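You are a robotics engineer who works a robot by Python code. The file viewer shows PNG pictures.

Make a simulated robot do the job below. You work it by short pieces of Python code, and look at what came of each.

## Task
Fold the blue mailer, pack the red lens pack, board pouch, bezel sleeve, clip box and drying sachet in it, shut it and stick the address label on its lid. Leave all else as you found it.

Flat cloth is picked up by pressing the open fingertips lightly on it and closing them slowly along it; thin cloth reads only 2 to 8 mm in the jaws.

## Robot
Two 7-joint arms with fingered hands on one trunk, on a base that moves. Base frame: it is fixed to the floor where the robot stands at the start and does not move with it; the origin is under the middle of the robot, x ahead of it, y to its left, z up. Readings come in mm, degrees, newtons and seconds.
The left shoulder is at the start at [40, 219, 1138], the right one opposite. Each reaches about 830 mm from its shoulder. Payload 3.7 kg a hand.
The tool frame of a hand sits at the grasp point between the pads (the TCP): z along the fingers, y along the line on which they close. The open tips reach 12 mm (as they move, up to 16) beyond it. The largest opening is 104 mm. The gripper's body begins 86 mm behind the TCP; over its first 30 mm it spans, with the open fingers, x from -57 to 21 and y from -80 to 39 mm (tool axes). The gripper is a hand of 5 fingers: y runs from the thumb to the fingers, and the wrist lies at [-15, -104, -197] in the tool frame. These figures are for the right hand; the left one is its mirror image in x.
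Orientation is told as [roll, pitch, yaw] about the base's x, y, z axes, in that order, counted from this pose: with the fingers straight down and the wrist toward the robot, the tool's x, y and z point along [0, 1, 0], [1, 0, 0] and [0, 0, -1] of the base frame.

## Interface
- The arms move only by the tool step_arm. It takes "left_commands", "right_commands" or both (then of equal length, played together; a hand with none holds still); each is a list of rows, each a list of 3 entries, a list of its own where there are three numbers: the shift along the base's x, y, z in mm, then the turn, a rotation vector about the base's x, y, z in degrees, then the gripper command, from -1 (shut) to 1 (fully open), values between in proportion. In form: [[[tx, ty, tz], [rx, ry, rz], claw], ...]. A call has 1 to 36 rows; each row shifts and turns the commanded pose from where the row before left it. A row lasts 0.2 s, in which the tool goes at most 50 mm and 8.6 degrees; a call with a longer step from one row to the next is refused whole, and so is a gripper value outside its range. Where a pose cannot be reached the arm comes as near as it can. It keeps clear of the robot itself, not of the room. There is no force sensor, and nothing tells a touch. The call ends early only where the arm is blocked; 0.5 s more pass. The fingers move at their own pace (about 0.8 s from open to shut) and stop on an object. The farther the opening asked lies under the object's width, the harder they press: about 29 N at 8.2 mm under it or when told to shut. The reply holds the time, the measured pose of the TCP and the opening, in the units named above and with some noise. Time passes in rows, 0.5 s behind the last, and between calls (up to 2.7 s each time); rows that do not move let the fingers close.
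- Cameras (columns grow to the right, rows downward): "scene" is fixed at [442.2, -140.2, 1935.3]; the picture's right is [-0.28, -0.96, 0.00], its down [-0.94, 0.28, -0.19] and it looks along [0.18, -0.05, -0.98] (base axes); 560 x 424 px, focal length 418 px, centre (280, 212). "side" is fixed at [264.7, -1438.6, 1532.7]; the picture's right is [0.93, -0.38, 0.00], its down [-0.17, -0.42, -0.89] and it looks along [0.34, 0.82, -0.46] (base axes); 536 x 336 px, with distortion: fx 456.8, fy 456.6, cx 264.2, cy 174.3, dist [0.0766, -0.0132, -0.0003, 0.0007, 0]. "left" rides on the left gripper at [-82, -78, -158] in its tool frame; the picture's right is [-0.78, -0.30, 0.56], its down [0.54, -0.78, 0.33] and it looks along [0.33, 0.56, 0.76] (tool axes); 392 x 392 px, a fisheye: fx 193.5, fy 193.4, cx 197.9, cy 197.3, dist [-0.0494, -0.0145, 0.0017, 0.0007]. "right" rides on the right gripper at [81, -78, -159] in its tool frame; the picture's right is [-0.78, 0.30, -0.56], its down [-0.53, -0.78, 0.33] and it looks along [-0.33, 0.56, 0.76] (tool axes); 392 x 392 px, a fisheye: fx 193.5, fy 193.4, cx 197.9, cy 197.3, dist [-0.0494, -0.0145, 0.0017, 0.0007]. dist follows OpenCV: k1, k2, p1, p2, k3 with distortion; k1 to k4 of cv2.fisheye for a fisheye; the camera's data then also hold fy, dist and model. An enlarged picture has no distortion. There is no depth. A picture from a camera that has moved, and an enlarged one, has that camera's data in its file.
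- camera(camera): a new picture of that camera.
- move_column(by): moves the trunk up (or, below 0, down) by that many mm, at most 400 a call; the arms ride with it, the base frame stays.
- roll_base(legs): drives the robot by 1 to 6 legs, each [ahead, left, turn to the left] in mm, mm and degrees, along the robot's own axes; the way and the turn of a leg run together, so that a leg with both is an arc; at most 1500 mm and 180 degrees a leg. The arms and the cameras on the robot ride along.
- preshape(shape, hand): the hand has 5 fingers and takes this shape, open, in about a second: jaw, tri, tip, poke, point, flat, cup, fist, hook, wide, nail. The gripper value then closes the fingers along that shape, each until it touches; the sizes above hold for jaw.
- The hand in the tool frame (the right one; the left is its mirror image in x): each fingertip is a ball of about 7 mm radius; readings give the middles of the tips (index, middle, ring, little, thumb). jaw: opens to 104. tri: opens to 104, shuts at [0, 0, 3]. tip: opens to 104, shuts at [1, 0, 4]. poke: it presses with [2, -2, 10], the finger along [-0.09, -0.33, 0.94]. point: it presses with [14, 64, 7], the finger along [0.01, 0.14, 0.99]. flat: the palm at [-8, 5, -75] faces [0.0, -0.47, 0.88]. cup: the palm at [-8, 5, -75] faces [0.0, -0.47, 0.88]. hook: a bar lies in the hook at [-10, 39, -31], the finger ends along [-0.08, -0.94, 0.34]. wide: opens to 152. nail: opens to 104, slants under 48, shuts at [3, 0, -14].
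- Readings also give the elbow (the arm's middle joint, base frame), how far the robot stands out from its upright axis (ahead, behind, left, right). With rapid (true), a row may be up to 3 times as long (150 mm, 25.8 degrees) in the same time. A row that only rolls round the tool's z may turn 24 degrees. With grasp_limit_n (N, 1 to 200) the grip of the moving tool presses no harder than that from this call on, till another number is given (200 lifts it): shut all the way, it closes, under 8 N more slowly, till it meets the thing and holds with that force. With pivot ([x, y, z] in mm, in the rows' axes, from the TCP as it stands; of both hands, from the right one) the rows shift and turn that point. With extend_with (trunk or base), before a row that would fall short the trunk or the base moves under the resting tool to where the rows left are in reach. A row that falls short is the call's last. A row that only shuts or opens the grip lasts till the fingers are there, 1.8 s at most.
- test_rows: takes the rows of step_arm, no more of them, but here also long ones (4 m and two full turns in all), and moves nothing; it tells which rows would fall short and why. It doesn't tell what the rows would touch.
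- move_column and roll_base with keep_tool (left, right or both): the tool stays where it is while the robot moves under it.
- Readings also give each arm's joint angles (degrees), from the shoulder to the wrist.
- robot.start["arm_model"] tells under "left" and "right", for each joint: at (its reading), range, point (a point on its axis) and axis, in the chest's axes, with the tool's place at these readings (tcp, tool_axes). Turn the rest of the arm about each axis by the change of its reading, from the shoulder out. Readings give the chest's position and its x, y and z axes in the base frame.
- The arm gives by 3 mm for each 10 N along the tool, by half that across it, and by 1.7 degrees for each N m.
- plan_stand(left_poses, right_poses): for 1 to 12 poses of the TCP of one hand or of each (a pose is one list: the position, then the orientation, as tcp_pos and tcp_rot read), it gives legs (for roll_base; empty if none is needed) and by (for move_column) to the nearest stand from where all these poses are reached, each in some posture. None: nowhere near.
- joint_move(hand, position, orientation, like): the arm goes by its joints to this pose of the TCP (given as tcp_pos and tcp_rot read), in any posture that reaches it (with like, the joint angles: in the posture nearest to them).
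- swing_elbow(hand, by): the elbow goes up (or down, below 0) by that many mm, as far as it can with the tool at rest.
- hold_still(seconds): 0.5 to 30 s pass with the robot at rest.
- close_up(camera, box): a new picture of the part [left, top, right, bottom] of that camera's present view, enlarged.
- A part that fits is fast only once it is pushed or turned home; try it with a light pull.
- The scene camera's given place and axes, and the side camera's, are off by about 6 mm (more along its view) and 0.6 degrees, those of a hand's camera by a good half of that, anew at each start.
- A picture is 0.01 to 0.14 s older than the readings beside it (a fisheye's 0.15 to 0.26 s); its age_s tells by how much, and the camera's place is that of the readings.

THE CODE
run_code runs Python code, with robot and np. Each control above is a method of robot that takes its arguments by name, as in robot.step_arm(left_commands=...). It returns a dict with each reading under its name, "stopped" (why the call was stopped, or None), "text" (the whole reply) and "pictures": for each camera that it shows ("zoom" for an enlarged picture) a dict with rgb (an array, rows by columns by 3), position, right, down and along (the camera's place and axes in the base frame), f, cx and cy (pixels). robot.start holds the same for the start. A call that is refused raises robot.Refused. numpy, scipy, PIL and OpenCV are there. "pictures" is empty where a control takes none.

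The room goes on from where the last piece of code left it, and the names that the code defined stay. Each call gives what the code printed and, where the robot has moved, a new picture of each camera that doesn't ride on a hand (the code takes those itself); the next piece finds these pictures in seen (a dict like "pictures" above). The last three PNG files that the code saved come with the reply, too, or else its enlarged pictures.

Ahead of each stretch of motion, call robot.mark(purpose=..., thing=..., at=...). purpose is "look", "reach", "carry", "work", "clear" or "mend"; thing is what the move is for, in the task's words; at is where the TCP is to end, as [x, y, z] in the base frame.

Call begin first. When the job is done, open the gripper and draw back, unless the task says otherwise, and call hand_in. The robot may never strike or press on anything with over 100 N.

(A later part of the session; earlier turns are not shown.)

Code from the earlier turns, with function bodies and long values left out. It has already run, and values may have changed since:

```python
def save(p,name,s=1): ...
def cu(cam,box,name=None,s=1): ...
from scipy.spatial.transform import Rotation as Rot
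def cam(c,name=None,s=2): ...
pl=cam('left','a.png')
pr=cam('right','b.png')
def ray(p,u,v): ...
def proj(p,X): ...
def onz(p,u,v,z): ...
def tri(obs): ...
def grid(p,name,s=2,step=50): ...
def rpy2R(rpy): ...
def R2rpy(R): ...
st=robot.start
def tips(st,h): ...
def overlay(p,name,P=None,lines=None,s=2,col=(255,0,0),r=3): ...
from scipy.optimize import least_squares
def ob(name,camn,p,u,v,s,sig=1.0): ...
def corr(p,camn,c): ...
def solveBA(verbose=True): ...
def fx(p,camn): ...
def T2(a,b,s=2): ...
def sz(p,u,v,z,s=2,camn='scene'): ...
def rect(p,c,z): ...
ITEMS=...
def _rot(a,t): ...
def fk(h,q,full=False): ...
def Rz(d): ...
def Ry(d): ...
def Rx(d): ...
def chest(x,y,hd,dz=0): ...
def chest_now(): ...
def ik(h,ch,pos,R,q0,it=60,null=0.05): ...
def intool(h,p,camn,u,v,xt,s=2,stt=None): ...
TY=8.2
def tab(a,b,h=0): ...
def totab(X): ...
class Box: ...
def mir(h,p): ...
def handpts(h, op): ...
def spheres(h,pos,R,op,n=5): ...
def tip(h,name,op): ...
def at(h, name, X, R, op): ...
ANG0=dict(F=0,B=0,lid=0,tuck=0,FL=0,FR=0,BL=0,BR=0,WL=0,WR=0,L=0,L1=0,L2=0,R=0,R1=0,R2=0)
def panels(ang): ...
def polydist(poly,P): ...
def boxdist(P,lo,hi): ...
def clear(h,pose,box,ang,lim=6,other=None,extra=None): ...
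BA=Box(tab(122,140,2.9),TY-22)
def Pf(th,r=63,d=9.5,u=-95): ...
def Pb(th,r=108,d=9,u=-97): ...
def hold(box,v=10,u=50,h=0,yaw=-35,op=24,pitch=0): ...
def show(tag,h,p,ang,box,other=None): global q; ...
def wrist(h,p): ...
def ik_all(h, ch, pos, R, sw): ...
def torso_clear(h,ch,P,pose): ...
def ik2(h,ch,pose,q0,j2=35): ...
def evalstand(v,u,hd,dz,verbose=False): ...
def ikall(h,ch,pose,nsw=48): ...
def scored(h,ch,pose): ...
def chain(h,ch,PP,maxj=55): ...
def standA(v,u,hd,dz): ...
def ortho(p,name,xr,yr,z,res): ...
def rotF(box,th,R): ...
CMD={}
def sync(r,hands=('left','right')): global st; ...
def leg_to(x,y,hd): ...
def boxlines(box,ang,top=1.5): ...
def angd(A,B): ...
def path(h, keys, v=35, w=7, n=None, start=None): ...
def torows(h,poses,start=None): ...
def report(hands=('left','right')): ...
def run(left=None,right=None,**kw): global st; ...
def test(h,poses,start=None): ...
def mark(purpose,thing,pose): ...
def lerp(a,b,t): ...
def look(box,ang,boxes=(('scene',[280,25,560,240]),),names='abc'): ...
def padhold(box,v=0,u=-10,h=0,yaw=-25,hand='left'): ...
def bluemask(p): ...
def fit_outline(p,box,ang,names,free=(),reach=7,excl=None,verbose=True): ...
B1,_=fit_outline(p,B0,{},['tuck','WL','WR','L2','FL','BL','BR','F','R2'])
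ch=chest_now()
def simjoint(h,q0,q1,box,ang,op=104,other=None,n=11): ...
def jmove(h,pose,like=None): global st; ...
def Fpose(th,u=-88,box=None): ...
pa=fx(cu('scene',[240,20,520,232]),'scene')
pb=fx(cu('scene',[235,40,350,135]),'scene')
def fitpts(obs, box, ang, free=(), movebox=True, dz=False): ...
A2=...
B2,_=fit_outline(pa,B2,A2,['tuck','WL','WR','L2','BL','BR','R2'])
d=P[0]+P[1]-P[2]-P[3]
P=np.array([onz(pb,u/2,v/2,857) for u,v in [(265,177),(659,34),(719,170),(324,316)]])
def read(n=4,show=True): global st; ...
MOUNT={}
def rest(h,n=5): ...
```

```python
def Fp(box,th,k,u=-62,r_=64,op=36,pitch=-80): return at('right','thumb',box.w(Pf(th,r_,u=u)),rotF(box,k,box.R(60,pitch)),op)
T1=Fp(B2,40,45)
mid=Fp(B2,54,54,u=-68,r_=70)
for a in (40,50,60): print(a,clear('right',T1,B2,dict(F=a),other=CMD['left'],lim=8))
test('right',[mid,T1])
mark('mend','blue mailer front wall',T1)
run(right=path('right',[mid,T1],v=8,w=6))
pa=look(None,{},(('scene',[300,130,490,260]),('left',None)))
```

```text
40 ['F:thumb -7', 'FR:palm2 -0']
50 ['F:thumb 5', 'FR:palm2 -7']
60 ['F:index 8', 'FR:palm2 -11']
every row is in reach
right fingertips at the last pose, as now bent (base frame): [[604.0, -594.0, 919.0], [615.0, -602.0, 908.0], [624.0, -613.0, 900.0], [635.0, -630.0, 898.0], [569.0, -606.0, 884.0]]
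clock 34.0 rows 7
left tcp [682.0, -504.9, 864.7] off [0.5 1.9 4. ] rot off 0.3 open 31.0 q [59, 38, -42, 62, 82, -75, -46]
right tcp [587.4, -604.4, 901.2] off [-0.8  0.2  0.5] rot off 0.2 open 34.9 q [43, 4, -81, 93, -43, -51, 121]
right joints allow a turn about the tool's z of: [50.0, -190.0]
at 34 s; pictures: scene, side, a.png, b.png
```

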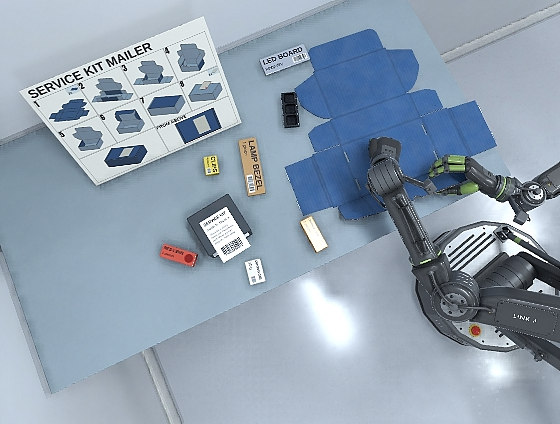

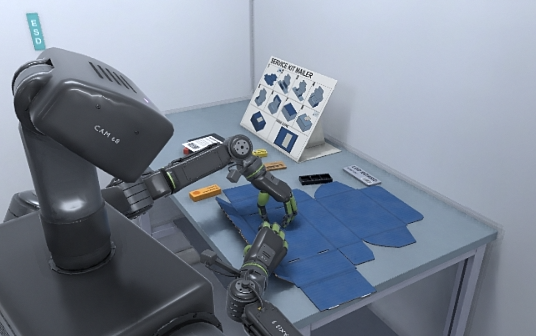

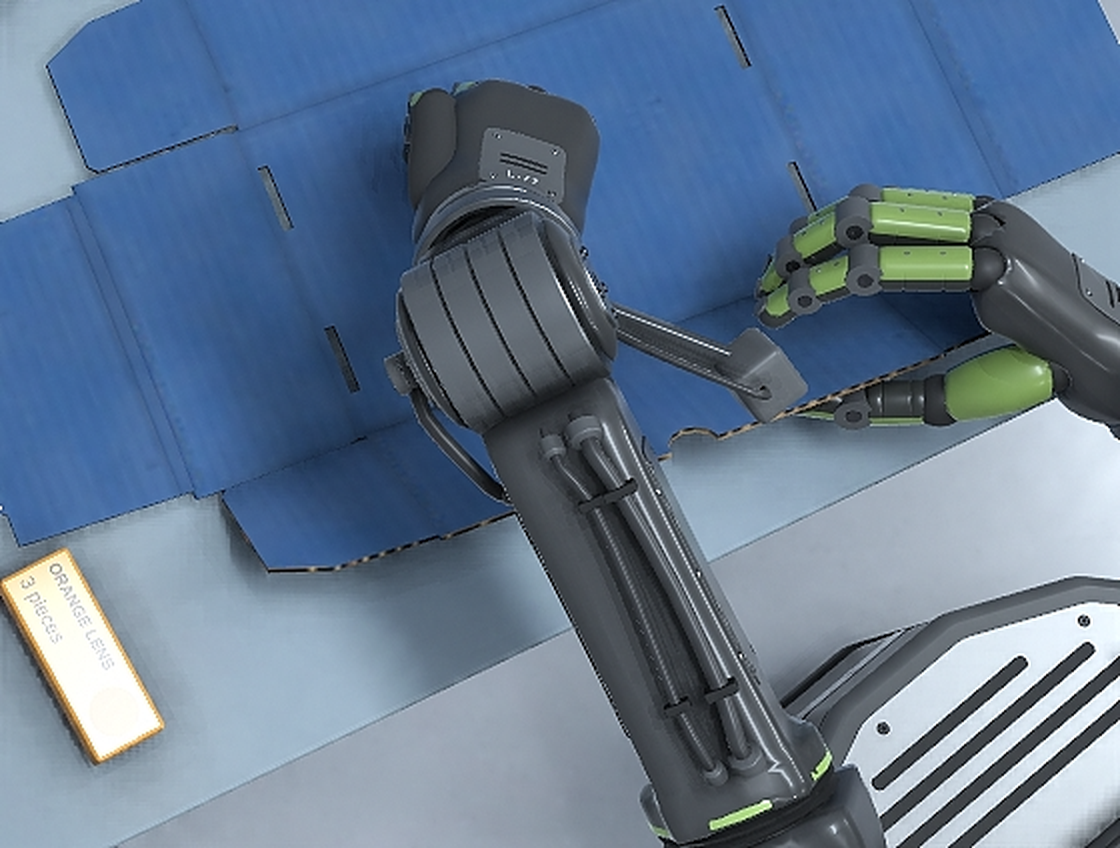

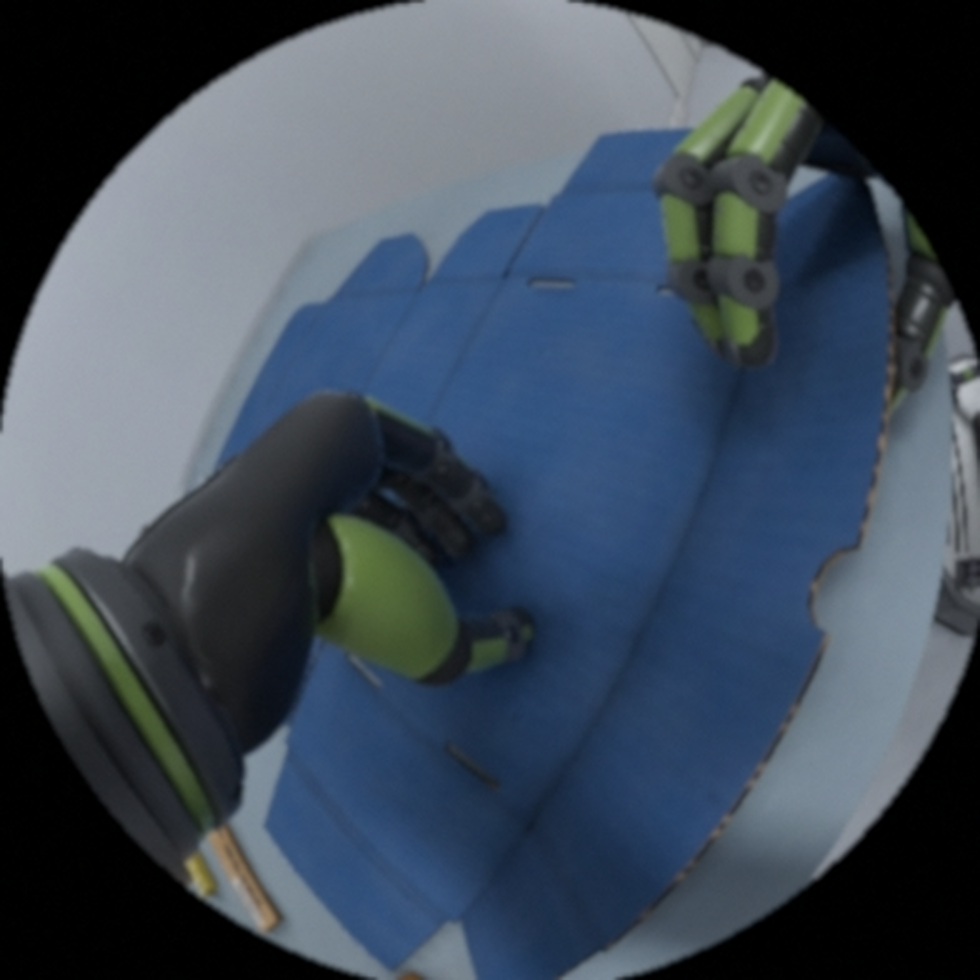

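```python
p=pa[0]
_,A2=fitpts([(p,266,571,2,'FL',3),(p,223,502,2,'FL',2),(p,330,570,2,'FL',4)],B2,dict(F=45),('F',),movebox=False)
p=cu('right',[130,180,250,300],'a.png',2.5)
p=cu('scene',[405,165,485,225],'b.png',2)
print(B2.l(tips(st,'right')))
```

```text
fit [698.2, -538.2, 3.1, 39.3] res [ 0.6 -0.1 -0.2 -0.8  0.9 -0.  -0.   0.  -0. ]
[[ -97.7  -49.7   68.2]
 [ -86.7  -58.3   57.3]
 [ -78.7  -70.2   49.4]
 [ -69.8  -88.4   47.7]
 [-131.7  -60.3   33.4]]
at 34 s; pictures: a.png, b.png
```

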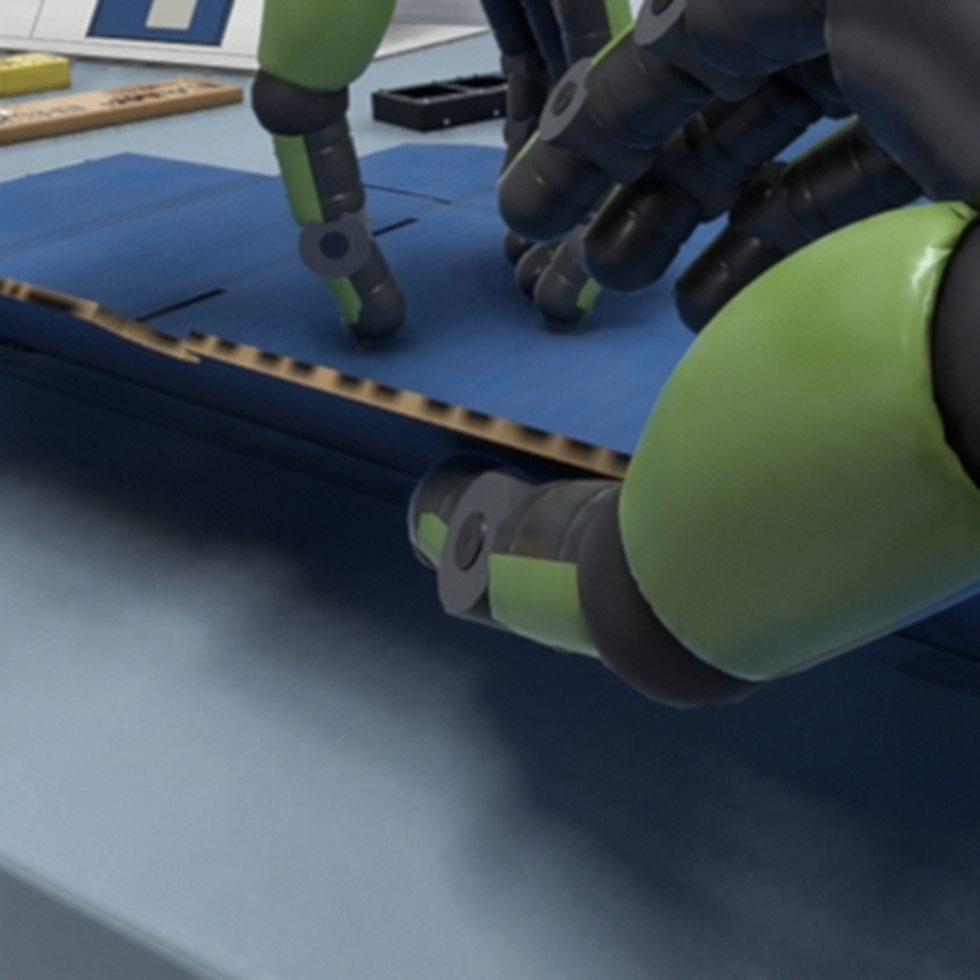

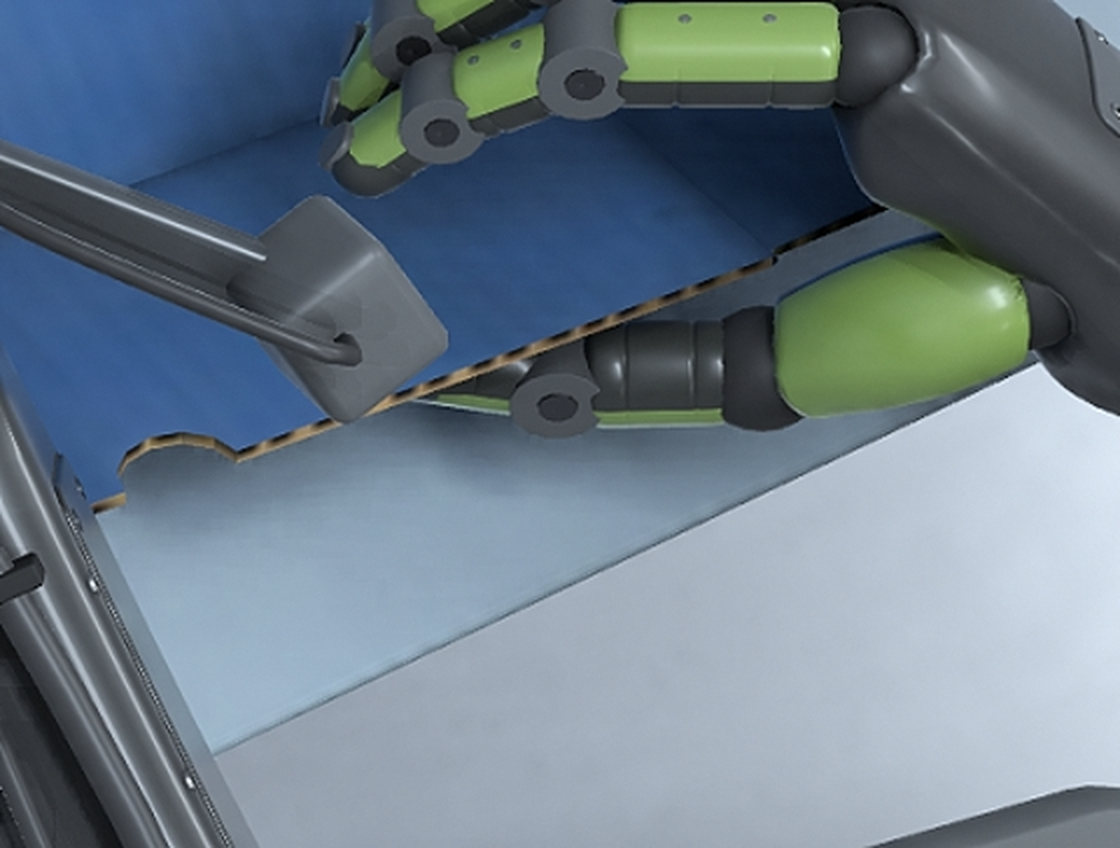

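```python
T2p=Fp(B2,21,30,u=-64,r_=68)
print(clear('right',T2p,B2,dict(F=25),other=CMD['left'],lim=8))
mark('mend','blue mailer front wall',T2p)
run(right=path('right',[T2p],v=8,w=6))
pa=look(None,{},(('scene',[300,130,490,260]),))
p=cu('right',[130,180,250,300],'b.png',2.5)
```

```text
['F:thumb -2', 'FR:palm2 -0']
clock 35.1 rows 3
left tcp [681.6, -505.1, 864.6] off [0.1 1.7 3.9] rot off 0.1 open 31.0 q [59, 38, -42, 62, 82, -75, -46]
right tcp [571.5, -606.4, 888.3] off [0.  1.1 1.7] rot off 0.1 open 35.8 q [41, 4, -86, 88, -63, -52, 126]
right joints allow a turn about the tool's z of: [50.0, -170.0]
at 35 s; pictures: scene, side, a.png, b.png
```

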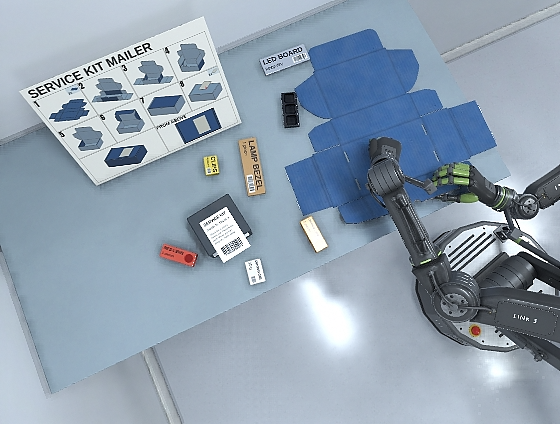

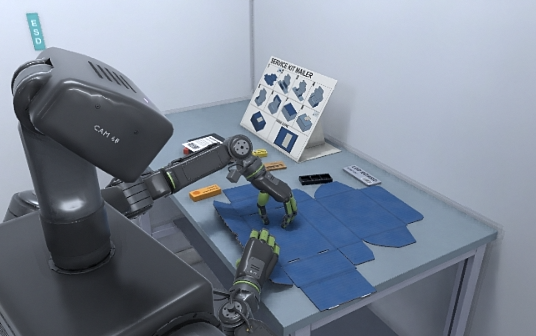

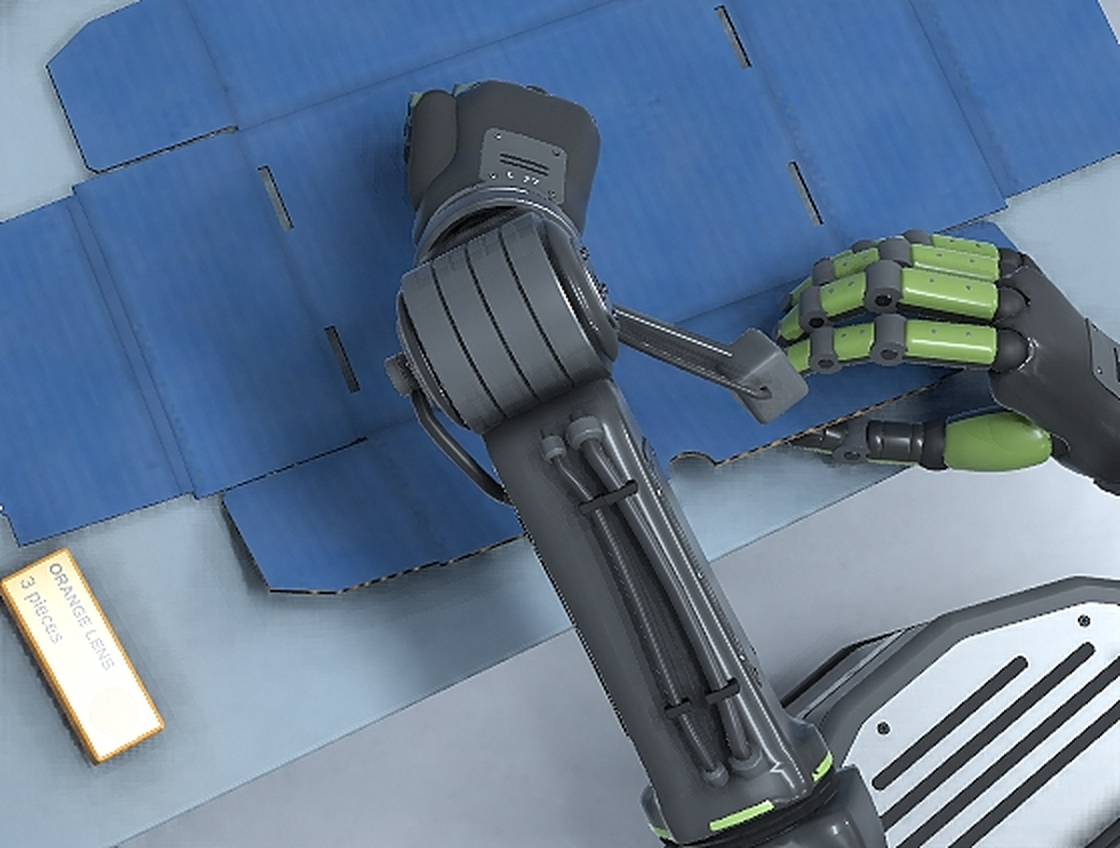

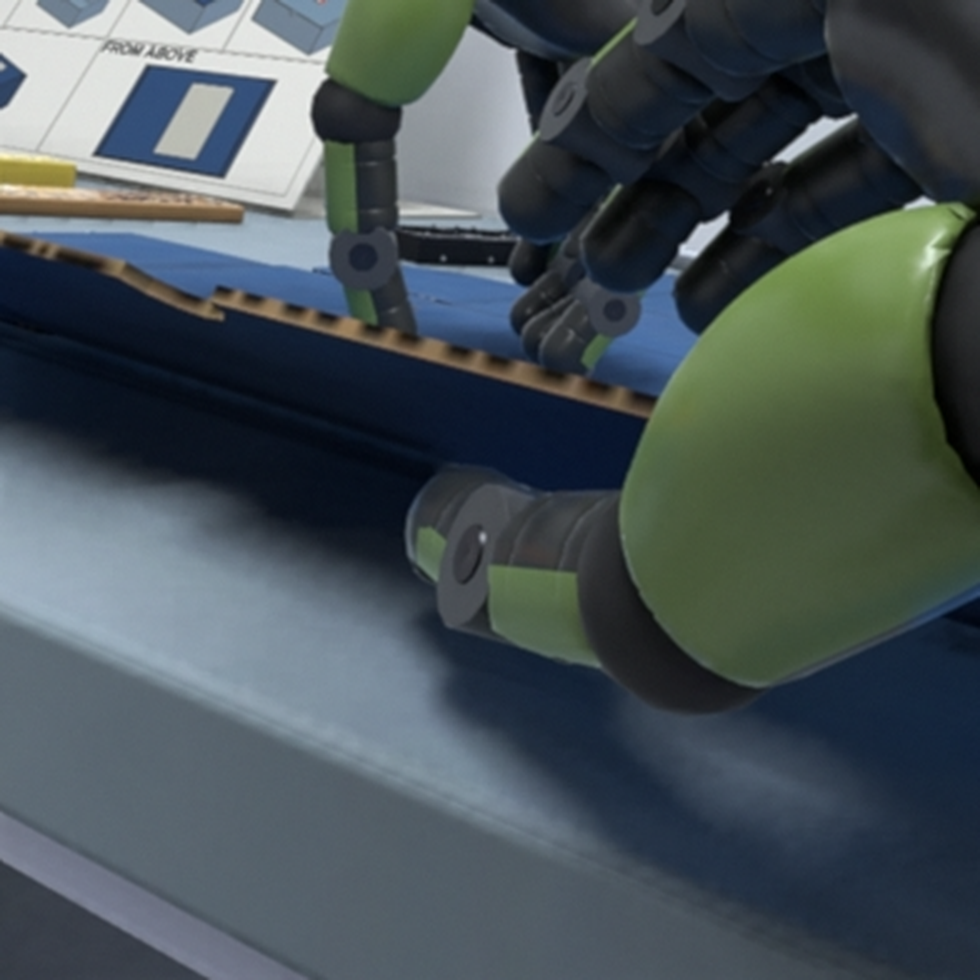

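```python
p=pa[0]
_,A2=fitpts([(p,270,591,2,'FL',3),(p,222,502,2,'FL',2),(p,335,592,2,'FL',4)],B2,dict(F=30),('F',),movebox=False)
print(B2.l(tips(st,'right')))
```

```text
fit [698.2, -538.2, 3.1, 27.3] res [-0.3 -0.6  0.4  0.3 -0.4  0.4  0.  -0.   0. ]
[[-119.   -50.8   59. ]
 [-105.5  -59.4   51.4]
 [ -95.7  -71.2   45.8]
 [ -86.5  -89.3   46.5]
 [-144.   -62.8   14.7]]
at 35 s; pictures: none, as the robot has not moved
```

```python
c=CMD['right']
R1=(c[0]+Rz(B2.yaw)@[-26,-22,8],c[1],36)
R2_=(B2.w(-165,-135,115),B2.R(66,-62),20)
R3=(BA.w(60,-225,135),BA.R(82,-58),0)
PR=path('right',[(R1,16),R2_,R3],v=38)
for p in PR: print(B2.l(p[0]).round(),round(np.linalg.norm(wrist('right',p)-(ch[0]+ch[1]@[37,-218,1]))),clear('right',p,B2,A2,other=CMD['left'],lim=8))
test('right',PR)
```

```text
[-143.  -70.   37.] 458 ['FR:palm2 7']
[-152.  -78.   41.] 447 []
[-157.  -87.   45.] 436 []
[-160.  -96.   58.] 421 []
[-162. -105.   76.] 401 []
[-163. -115.   95.] 380 []
[-164. -127.  110.] 362 []
[-165. -141.  117.] 346 []
[-162. -158.  121.] 331 []
[-156. -179.  124.] 316 []
[-145. -203.  127.] 303 []
[-132. -231.  130.] 291 []
[-117. -261.  132.] 284 []
[ -99. -293.  134.] 281 []
[ -79. -329.  135.] 285 []
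[ -57. -366.  135.] 295 []
every row is in reach
right fingertips at the last pose, as now bent (base frame): [[661.0, -889.0, 1005.0], [677.0, -896.0, 1005.0], [691.0, -905.0, 1007.0], [702.0, -919.0, 1016.0], [657.0, -917.0, 962.0]]
at 35 s; pictures: scene, side
```

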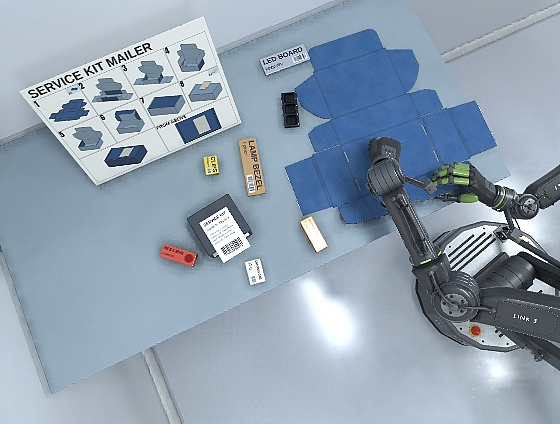

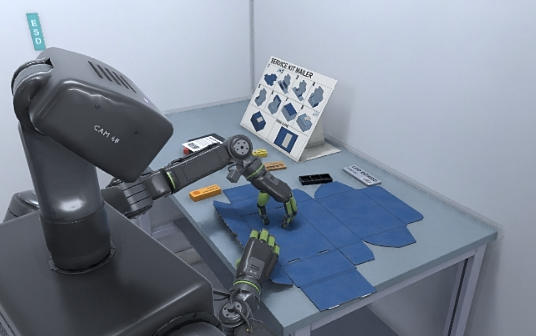

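```python
c=CMD['left']
Lup=(B2.w(-45,5,48),B2.R(-22,6),80)
PL=[c]*8+path('left',[((c[0]+[-3,0,20],c[1],34),10),Lup],n=8)
print([clear('left',p,B2,A2,other=q_,lim=8) for p,q_ in zip(PL,PR)][8:])
mark('reach','blue mailer back wall',R3)
run(left=PL,right=PR)
def shape(h,s):
    global st
    st=robot.preshape(shape=s,hand=h); CMD[h]=(CMD[h][0],CMD[h][1],104.); print(st['stopped'],st[h+'_fingertips'],st[h+'_opening'])
mark('reach','blue mailer base',B2.w(-95,-10,15))
shape('left','flat')
GF=look(None,{},(('side',[200,140,340,240]),('scene',[330,90,490,220]),('left',None)))
stF=st
```

```text
[['base:middle 4', 'table:middle 7', 'frame:middle 7'], [], [], [], [], [], [], []]
clock 39.5 rows 16
left tcp [651.0, -537.7, 900.4] off [-2.  -2.1  1.5] rot off 0.1 open 81.2 q [59, 44, -45, 84, 71, -78, -13]
right tcp [659.2, -906.4, 986.0] off [-1.6  0.3  0.1] rot off 0.2 open 0.1 q [50, 70, -77, 131, -71, -21, 135]
left joints allow a turn about the tool's z of: [70.0, -170.0]
right joints allow a turn about the tool's z of: [50.0, 0.0]
None [[-11.9, 90.7, -19.0], [10.4, 102.8, -16.8], [32.6, 92.3, -17.7], [53.9, 72.0, -31.1], [-45.5, 53.1, -45.6]] 96.0
at 41 s; pictures: scene, side, a.png, b.png, c.png
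```

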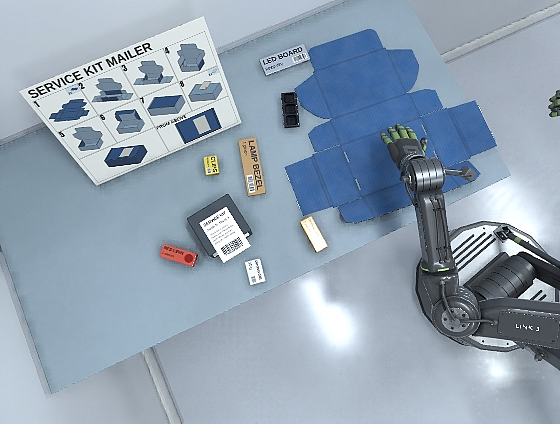

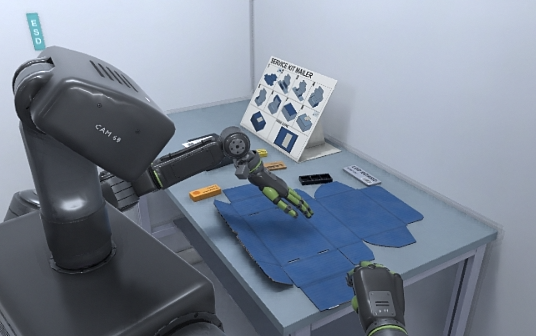

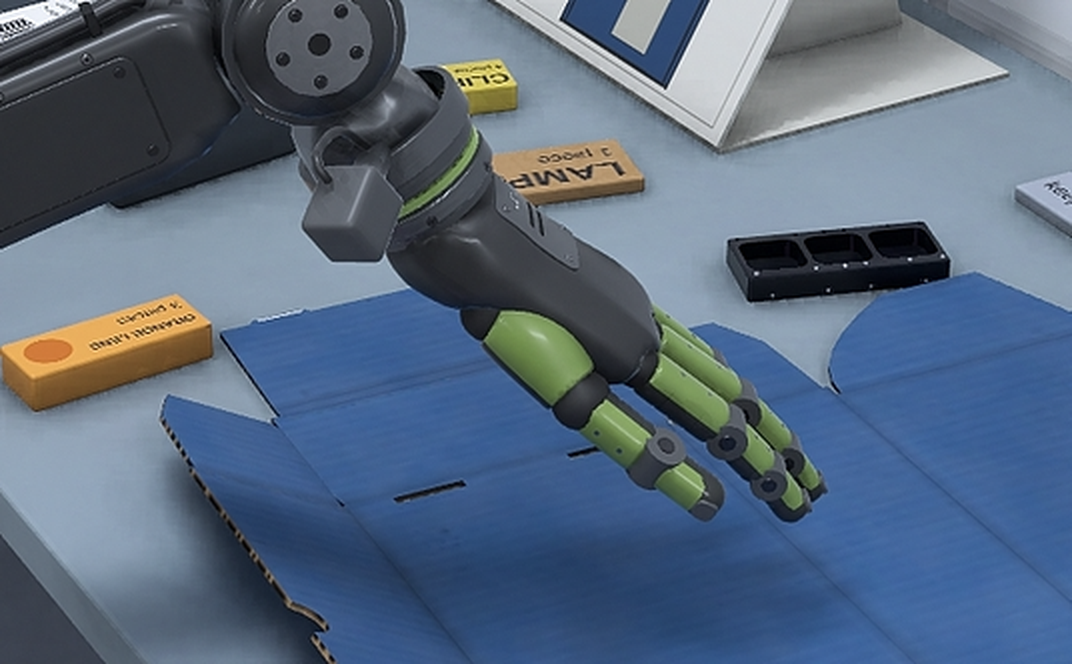

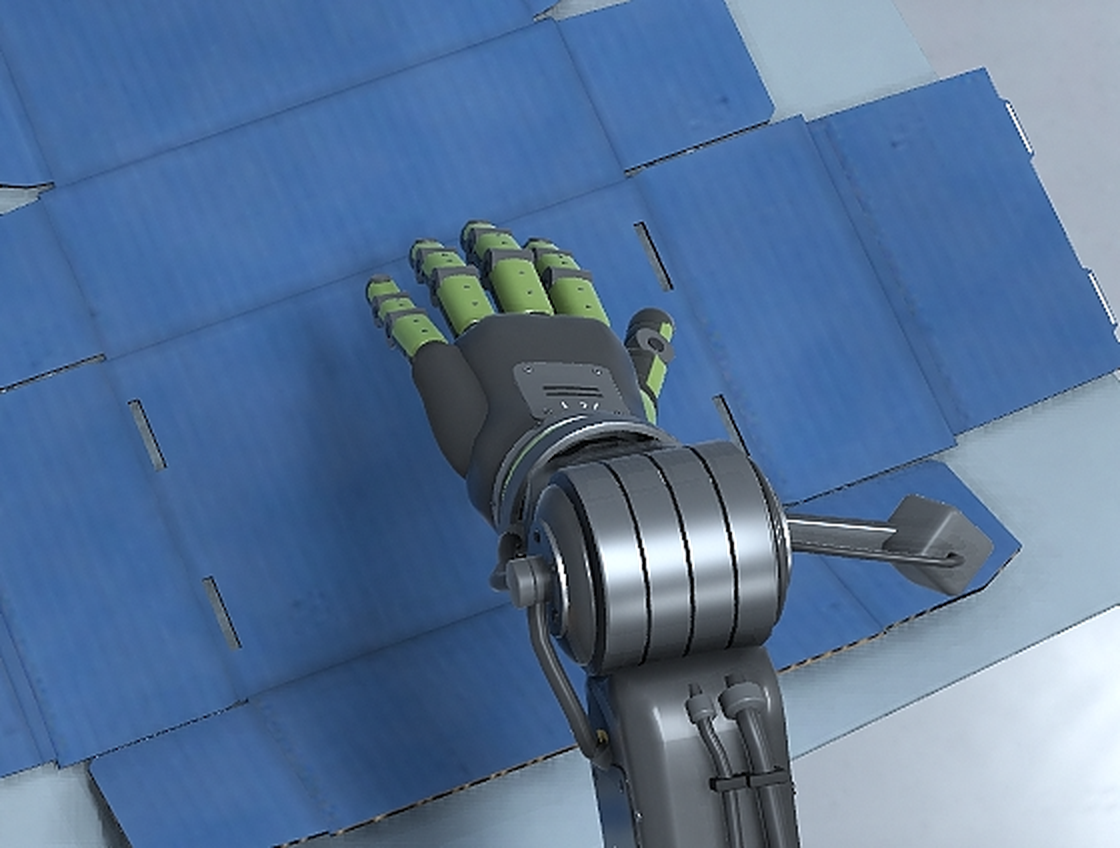

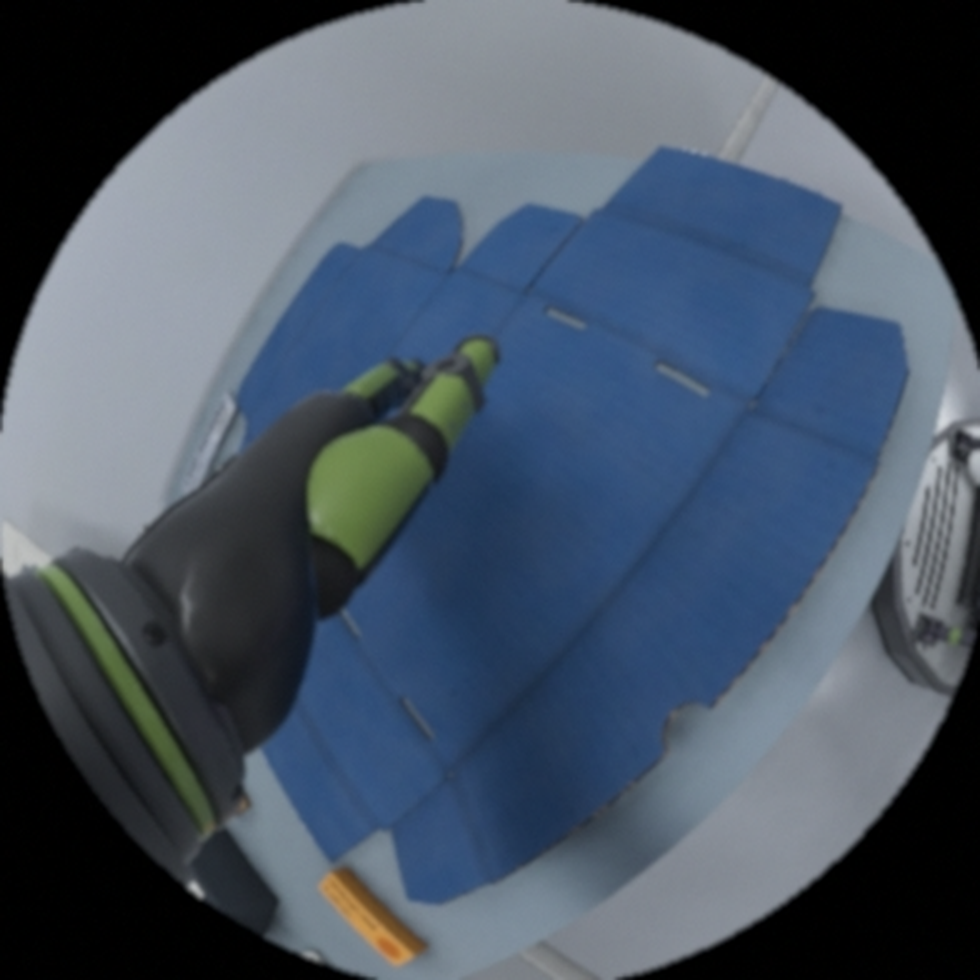

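```python
_jaw=handpts
SHAPE={'left':'flat','right':'jaw'}
def handpts(h,op):
    D=_jaw(h,op if op>=0 else 104)
    if SHAPE[h]=='flat':
        def f(p,r): return list(zip(mir(h,p),r))
        D['index']=f([(12,26,-79),(12,62,-54),(12,81,-35),(11.9,90.7,-19)],[11,9.5,8,7.2])
        D['middle']=f([(-8,32,-86),(-9,72,-57),(-10,93,-34),(-10.4,102.8,-16.8)],[11,9.5,8,7.2])
        D['ring']=f([(-27,28,-84),(-30,64,-56),(-32,83,-34),(-32.6,92.3,-17.7)],[11,9.5,8,7.2])
        D['little']=f([(-45,21,-80),(-49,48,-60),(-52,62,-45),(-53.9,72,-31)],[11,9.5,8,7.2])
        D['thumb']=f([(18,-25,-105),(33,5,-80),(41,33,-60),(45.5,53,-45.6)],[18,14,10.5,8])
    return D
def flathold(box,v,u,h=0,yaw=-15,pitch=-5,roll=0,hand='left'):
    R=box.R(yaw,pitch,roll); T=np.array([tip(hand,n,104) for n in ('index','middle','ring')])@R.T
    X=box.w(v,u,7.2+h); p=X-T[1]; p[2]=X[2]-T[:,2].min(); return (p,R,104)
BA=Box(tab(124,138,2.9),TY-21)
F0=flathold(B2,15,-25,-5,yaw=-18); FA=flathold(BA,15,-25,-5,yaw=-18)
print(clear('left',F0,B2,A2,other=CMD['right'],lim=15),clear('left',FA,BA,dict(F=27,B=130),other=CMD['right'],lim=15))
Fm=lerp(F0,FA,0.25)
test('left',[F0,FA])
mark('work','blue mailer',FA)
run(left=path('left',[(flathold(B2,15,-25,10,yaw=-18),22),(F0,8)])+[F0]+path('left',[Fm],v=10,start=F0))
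print(st['left_fingertips'],B2.l(tips(st,'left')))
Bm=Box(B2.O+(BA.O-B2.O)*0.25,B2.yaw+(BA.yaw-B2.yaw)*0.25)
look(Bm,A2,(('scene',[260,20,560,250]),));
```

```text
['base:ring -5', 'table:ring -2', 'frame:ring -2'] ['base:ring -5', 'table:ring -2', 'frame:ring -2']
every row is in reach
left fingertips at the last pose, as now bent (base frame): [[649.0, -718.0, 861.0], [669.0, -704.0, 856.0], [672.0, -681.0, 859.0], [662.0, -651.0, 867.0], [596.0, -725.0, 879.0]]
clock 44.2 rows 11
left tcp [604.0, -575.2, 829.4] off [-0.6 -0.3  2. ] rot off 0.4 open 96.0 q [36, 54, -41, 102, 68, -55, -8]
right tcp [660.5, -908.1, 986.4] off [-0.3 -1.4  0.5] rot off 0.2 open 0.1 q [50, 70, -77, 131, -71, -21, 136]
left joints allow a turn about the tool's z of: [160.0, -100.0]
[[-12.1, 95.6, -23.7], [10.1, 106.0, -19.7], [32.8, 97.7, -24.3], [55.5, 74.9, -35.5], [-41.5, 55.9, -47.4]] [[-14.  -77.5  10.8]
 [  4.1 -60.9   7.7]
 [  4.4 -36.6  11.6]
 [ -9.2  -6.7  20.6]
 [-63.6 -89.5  30.8]]
at 44 s; pictures: scene, side, a.png
```

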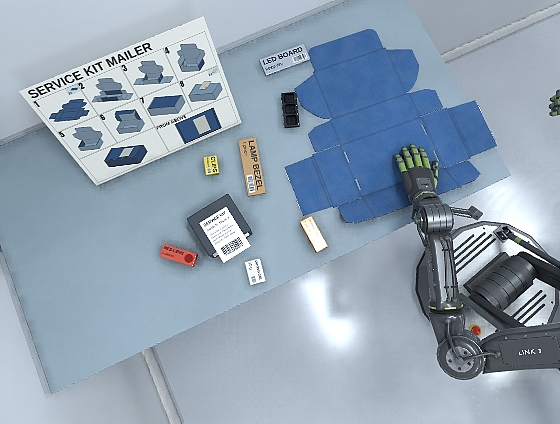

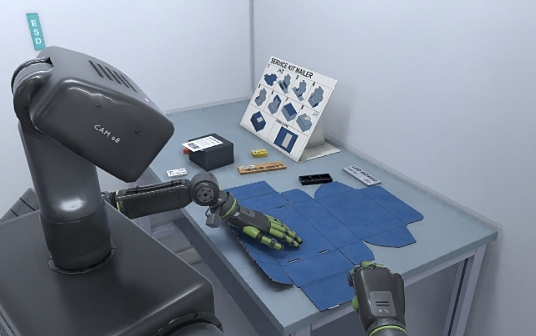

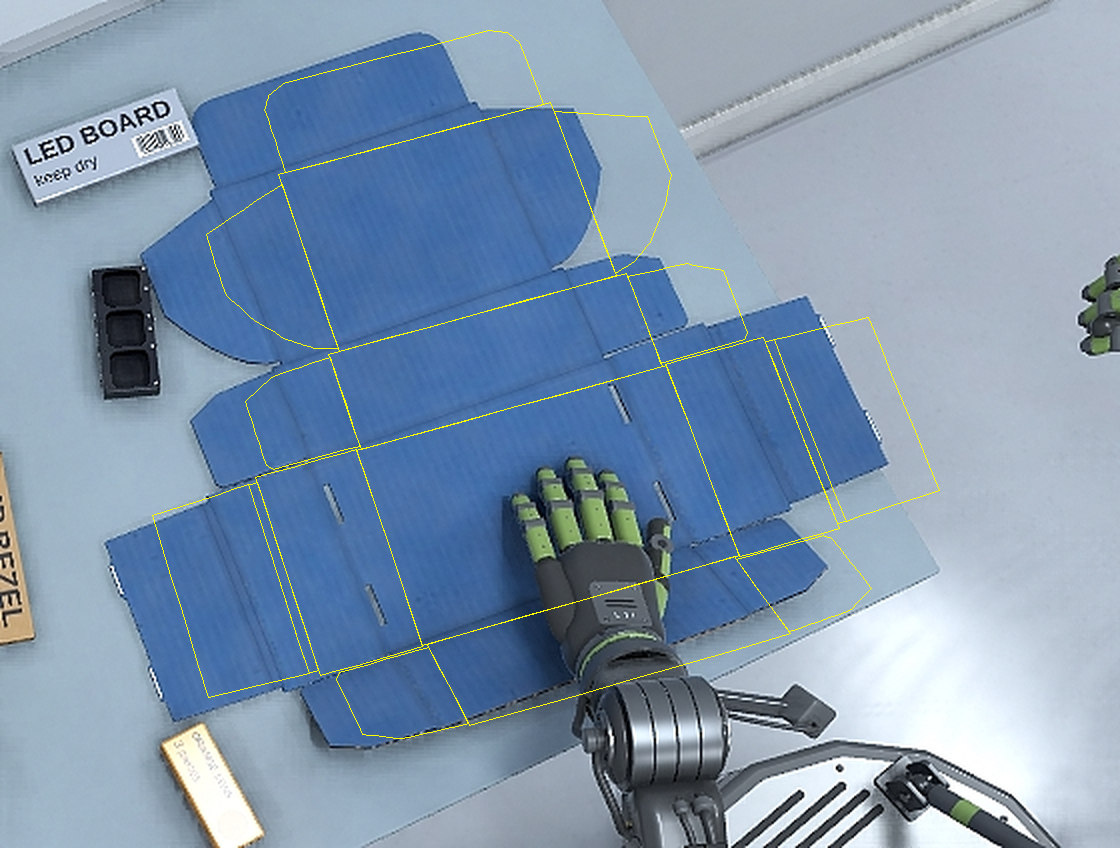

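```python
def handpts(h,op):
    D=_jaw(h,op)
    if SHAPE[h]=='flat':
        def f(p,r): return list(zip(mir(h,p),r))
        D['index']=f([(12,26,-79),(12,63,-56),(12,84,-38),(12.1,95.6,-23.7)],[11,9.5,8,7.2])
        D['middle']=f([(-8,32,-86),(-9,74,-59),(-10,95,-37),(-10.1,106,-19.7)],[11,9.5,8,7.2])
        D['ring']=f([(-27,28,-84),(-30,66,-59),(-32,87,-39),(-32.8,97.7,-24.3)],[11,9.5,8,7.2])
        D['little']=f([(-45,21,-80),(-49,49,-62),(-53,64,-48),(-55.5,74.9,-35.5)],[11,9.5,8,7.2])
        D['thumb']=f([(18,-25,-105),(32,6,-81),(38,35,-61),(41.5,55.9,-47.4)],[18,14,10.5,8])
    return D
p=fx(cu('scene',[260,20,560,250]),'scene'); B2,_=fit_outline(p,B2,A2,['tuck','WL','WR','L2','BL','BR','R2'])
Rg=B2.R(78,-82)
for u in (-274,-277,-280):
    G=(B2.w(48,u,0),Rg,0); print(u,'tcp',totab(G[0]),'thumb nail',totab(G[0]+Rg@[0,-14,14]),B2.l(G[0]+np.array([tip('right',n,3) for n in ('index','middle','thumb')])@Rg.T).round(1).tolist())
G=(B2.w(48,-279,-1),Rg,30); Gpre=(G[0]-Rg[:,2]*32,Rg,30)
PR=path('right',[(B2.w(15,-345,75),B2.R(74,-70),30),(Gpre,25),(G,10)],v=35)
for p in PR: print(B2.l(p[0]).round(),clear('right',p,B2,A2,lim=8))
def carry(pose,b0,b1):
    Rr=Rz(b1.yaw-b0.yaw); return (b1.w(b0.l(pose[0])),Rr@pose[1],pose[2])
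GA=carry(G,B2,BA); print(GA[0])
test('right',PR+path('right',[GA],start=G))
```

```text
fit [698.1, -538.06, 3.05] n 197 med 0.49
-274 tcp [206.1  -8.7   2.9] thumb nail [209.6   2.7 -12.9] [[43.2, -267.8, 7.9], [59.8, -271.3, 7.8], [48.3, -272.4, -9.8]]
-277 tcp [205.8 -11.7   2.9] thumb nail [209.3  -0.3 -12.9] [[43.2, -270.8, 7.9], [59.8, -274.3, 7.8], [48.3, -275.4, -9.8]]
-280 tcp [205.5 -14.7   2.9] thumb nail [209.1  -3.3 -12.9] [[43.2, -273.8, 7.9], [59.8, -277.3, 7.8], [48.3, -278.4, -9.8]]
[ -26. -360.  114.] []
[  -1. -353.   94.] []
[  16. -345.   74.] []
[  26. -335.   50.] []
[  34. -325.   25.] []
[  39. -315.    8.] []
[  43. -306.    2.] []
[  45. -297.    1.] []
[  47. -288.   -1.] []
[  48. -279.   -1.] ['table:thumb 6']
[ 643.4 -958.3  849.9]
right hand would fall short: row 2, 3, 4, 5, 6 (row 2: joint 7 at its end (1 is at the shoulder); short by 8.0 mm and 1.0 degrees; another posture of the arm reaches the last pose; with extend_with the robot looks for a place from which the rows are in reach)
right fingertips at the last pose, as now bent (base frame): [[638.0, -953.0, 850.0], [654.0, -959.0, 852.0], [668.0, -969.0, 853.0], [678.0, -986.0, 857.0], [643.0, -960.0, 860.0]]
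at 44 s; pictures: scene, side, 124_zoom.png
```

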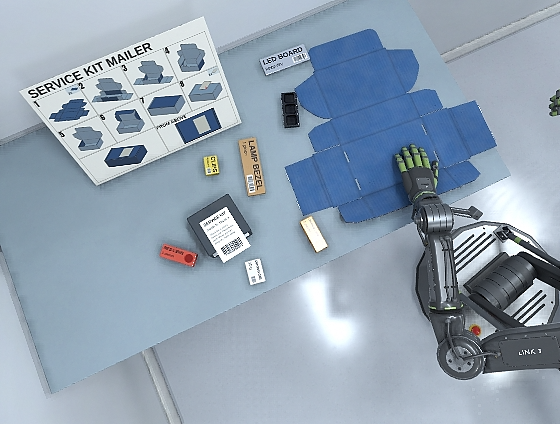

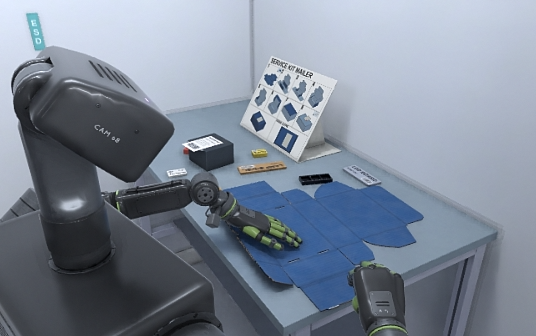

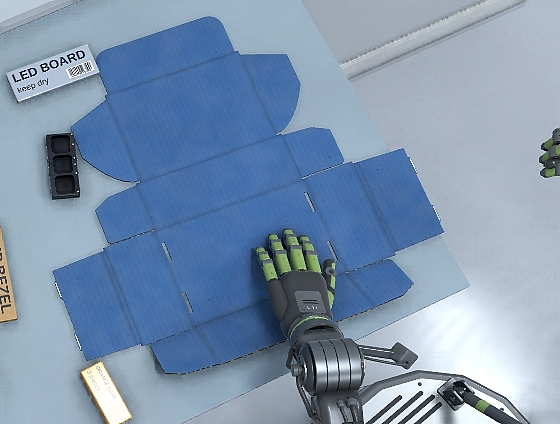

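```python
ch=chest_now()
BP=[at('right','index',BA.w(Pb(th,r_)),BA.R(yaw,pitch,roll),0) for th,r_,yaw,pitch,roll in [(-22,108,88,-74,0),(-12,108,90,-74,0),(10,108,92,-70,0),(35,108,95,-62,0),(65,100,100,-50,0),(90,75,103,-45,0),(110,68,105,-45,20)]]
for nm,p in [('now',CMD['right']),('Gpre',Gpre),('G',G),('GA',GA),('B0',BP[0]),('B35',BP[3]),('B110',BP[6])]:
    Q,EL,m=scored('right',ch,p); print(nm)
    for sgn in (1,-1):
        k=np.where((Q[:,5]*sgn>0)&(m>12))[0]
        if len(k):
            k=k[np.argsort(EL[k,2])]; 
            for i in k[np.linspace(0,len(k)-1,3).astype(int)]: print('   ',Q[i].round(),round(m[i]),round(EL[i,2]))
```

```text
now
    [   2.   -2.   12.  130. -110.   65.  134.] 14 824
    [   4.   44.  -16.  130. -109.   18.  158.] 14 908
    [  95.   66. -129.  130.  105.   38.  -32.] 14 1140
    [  2.  -2.  12. 130.  70. -65. -46.] 14 824
    [  4.  44. -16. 130.  71. -18. -22.] 14 908
    [  95.   66. -129.  130.  -75.  -38.  148.] 14 1140
Gpre
    [ 22.   1.   8.  58. -58.  76.  69.] 24 852
    [ 28.  24. -41.  58.  -4.  62.  45.] 47 887
    [  68.   26. -133.   58.   80.   87.   14.] 14 1016
    [  22.    1.    8.   58.  122.  -76. -111.] 24 852
    [  22.   11.  -12.   58.  144.  -67. -119.] 20 858
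    [  54.   32. -100.   58. -128.  -73. -160.] 12 971
G
    [ 25.   2.   0.  51. -52.  72.  63.] 25 861
    [ 32.  19. -42.  51.  -4.  63.  44.] 42 889
    [  66.   21. -131.   51.   80.   85.   16.] 16 1003
    [  25.    2.    0.   51.  128.  -72. -117.] 25 861
    [  27.   -8.   21.   51.  107.  -81. -112.] 15 867
    [  53.   26.  -99.   51. -128.  -73. -159.] 13 962
GA
    [-14.   0.  13.  97. -50.  65.  66.] 23 827
    [ -6.  42. -34.  97.  19.  52.  14.] 47 897
    [  62.   48. -135.   97.   77.   91.  -21.] 12 1023
    [ -14.    0.   13.   97.  130.  -65. -114.] 23 827
    [ -15.    6.    8.   97.  137.  -61. -118.] 27 830
    [  62.   48. -135.   97. -103.  -91.  159.] 12 1023
B0
    [ 35.   3.  -0.  29. -52.  72.  52.] 26 893
    [ 41.  14. -52.  29.   3.  67.  40.] 27 912
    [  58.   14. -130.   29.   81.   79.   25.] 17 965
    [  35.    3.   -0.   29.  128.  -72. -128.] 26 893
    [  46.  -11.   74.   29.   55.  -90. -127.] 12 923
    [  59.   -7.  134.   29.   -4.  -96. -141.] 13 965
B35
    [ 32.   1.   8.  66. -87.  68.  95.] 24 880
    [ 39.  27. -40.  66. -32.  43.  77.] 50 926
    [  82.   32. -128.   66.   68.   56.   26.] 19 1088
    [ 32.   1.   8.  66.  93. -68. -85.] 24 880
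    [ 33.  17. -18.  66. 121. -52. -91.] 40 894
    [  82.   32. -128.   66. -112.  -56. -154.] 18 1088
B110
    [ 37.   0.  -0.  70. -97.  89. 121.] 23 899
    [ 49.  26. -47.  70. -51.  59. 113.] 49 958
    [  93.   26. -133.   70.   41.   56.   62.] 14 1139
    [ 37.   0.  -0.  70.  83. -89. -59.] 23 899
    [ 41.  16. -26.  70. 108. -71. -60.] 39 919
    [  93.   26. -133.   70. -139.  -56. -118.] 14 1139
at 44 s; pictures: none, as the robot has not moved
```

```python
Gpre2=(G[0]-Rg[:,2]*55+[0,0,12],Rg,0)
def nearest(h,pose,q):
    Q,EL,m=scored(h,chest_now(),pose); i=np.abs(Q-q).sum(1).argmin(); return Q[i]
q1=nearest('right',Gpre2,np.array([28,28,-44,60,0,60,42.])); print(q1)
simjoint('right',st['right_joint angles'],q1,B2,A2,op=0,other=CMD['left'])
```

```text
[ 28.6  30.8 -46.7  64.8   5.4  60.2  42.3]
0.0 [ -60. -368.  137.] low 956 tc 146 []
0.1 [ -38. -362.   96.] low 931 tc 151 []
0.2 [ -23. -356.   62.] low 897 tc 147 []
0.3 [ -14. -350.   35.] low 870 tc 142 []
0.4 [ -10. -342.   15.] low 851 tc 137 []
0.5 [  -8. -333.    4.] low 839 tc 132 []
0.6 [  -5. -325.   -1.] low 834 tc 126 ['R2:index 26']
0.7 [  -0. -318.    1.] low 831 tc 120 ['R2:index 20']
0.8 [   8. -316.    6.] low 805 tc 113 ['R2:index 21']
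0.9 [  21. -321.   13.] low 777 tc 106 ['R2:index 29']
1.0 [  37. -333.   19.] low 746 tc 99 []
at 44 s; pictures: none, as the robot has not moved
```

```python
Gpre2=(G[0]-Rg[:,2]*72+[0,0,10],Rg,0); q1=nearest('right',Gpre2,q1)
mark('reach','blue mailer right flap',G)
jmove('right',Gpre2,q1)
run(right=path('right',[(Gpre,18),(G,10)]))
look(None,{},(('right',None),('side',[270,240,420,336])));
```

```text
Traceback (most recent call last):
  File "code56", line 4, in <module>
    jmove('right',Gpre2,q1)
    ~~~~~^^^^^^^^^^^^^^^^^^
  File "code39", line 5, in jmove
    r=robot.joint_move(**kw)
Refused: it found no way there; nothing moved
at 44 s; pictures: scene, side
```

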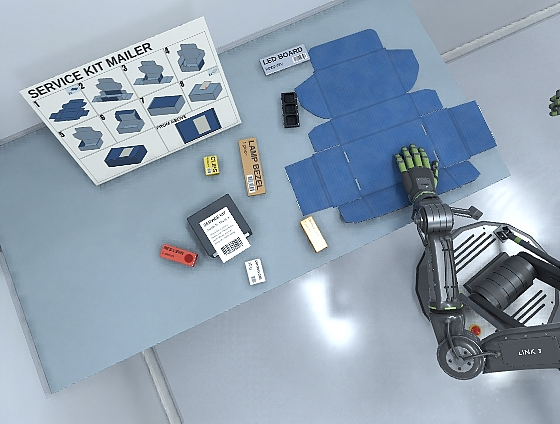

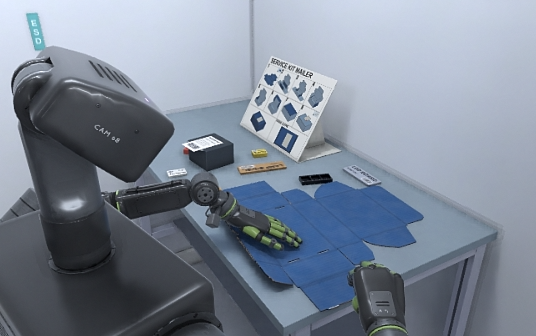

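```python
def jpath(h,q1,target,n,q0=None,start=None):
    c,C=chest_now(); q0=np.array(st[h+'_joint angles'] if q0 is None else q0); s=start or CMD[h]
    def F(q): p,R=fk(h,q); return C@p+c,C@R
    p0,Ra=F(q0); p1,Rb=F(q1); e0=s[0]-p0; e1=target[0]-p1
    r0=Rot.from_matrix(s[1]@Ra.T).as_rotvec(); r1=Rot.from_matrix(target[1]@Rb.T).as_rotvec(); out=[]
    for t in np.linspace(0,1,n+1)[1:]:
        p,R=F(q0*(1-t)+np.array(q1)*t); out.append((p+e0*(1-t)+e1*t,Rot.from_rotvec(r0*(1-t)+r1*t).as_matrix()@R,s[2]*(1-t)+target[2]*t))
    return out
Gpre2=(G[0]-Rg[:,2]*62+[0,0,10],Rg,30); q1=nearest('right',Gpre2,q1)
PR=jpath('right',q1,Gpre2,12); PR+=path('right',[(Gpre,18),(G,10)],start=Gpre2)
print([ (round(np.linalg.norm(a[0]-b[0])),round(angd(a[1],b[1]),1)) for a,b in zip([CMD['right']]+PR,PR)])
print([clear('right',p,B2,A2,lim=12) for p in PR])
test('right',PR+path('right',[GA],start=G))
```

```text
[(39, np.float64(6.0)), (33, np.float64(5.0)), (27, np.float64(4.2)), (21, np.float64(3.7)), (16, np.float64(3.6)), (11, np.float64(3.9)), (8, np.float64(4.6)), (6, np.float64(5.4)), (7, np.float64(6.4)), (10, np.float64(7.4)), (14, np.float64(8.4)), (18, np.float64(9.4)), (17, np.float64(0.0)), (14, np.float64(0.0)), (11, np.float64(0.0)), (9, np.float64(0.0)), (8, np.float64(0.0)), (6, np.float64(0.0))]
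[[], [], [], [], [], [], [], [], [], [], [], [], [], [], [], [], ['table:thumb 12'], ['table:thumb 6']]
every row is in reach
right fingertips at the last pose, as now bent (base frame): [[638.0, -954.0, 850.0], [654.0, -960.0, 852.0], [668.0, -969.0, 853.0], [678.0, -987.0, 857.0], [643.0, -960.0, 860.0]]
at 44 s; pictures: scene, side
```

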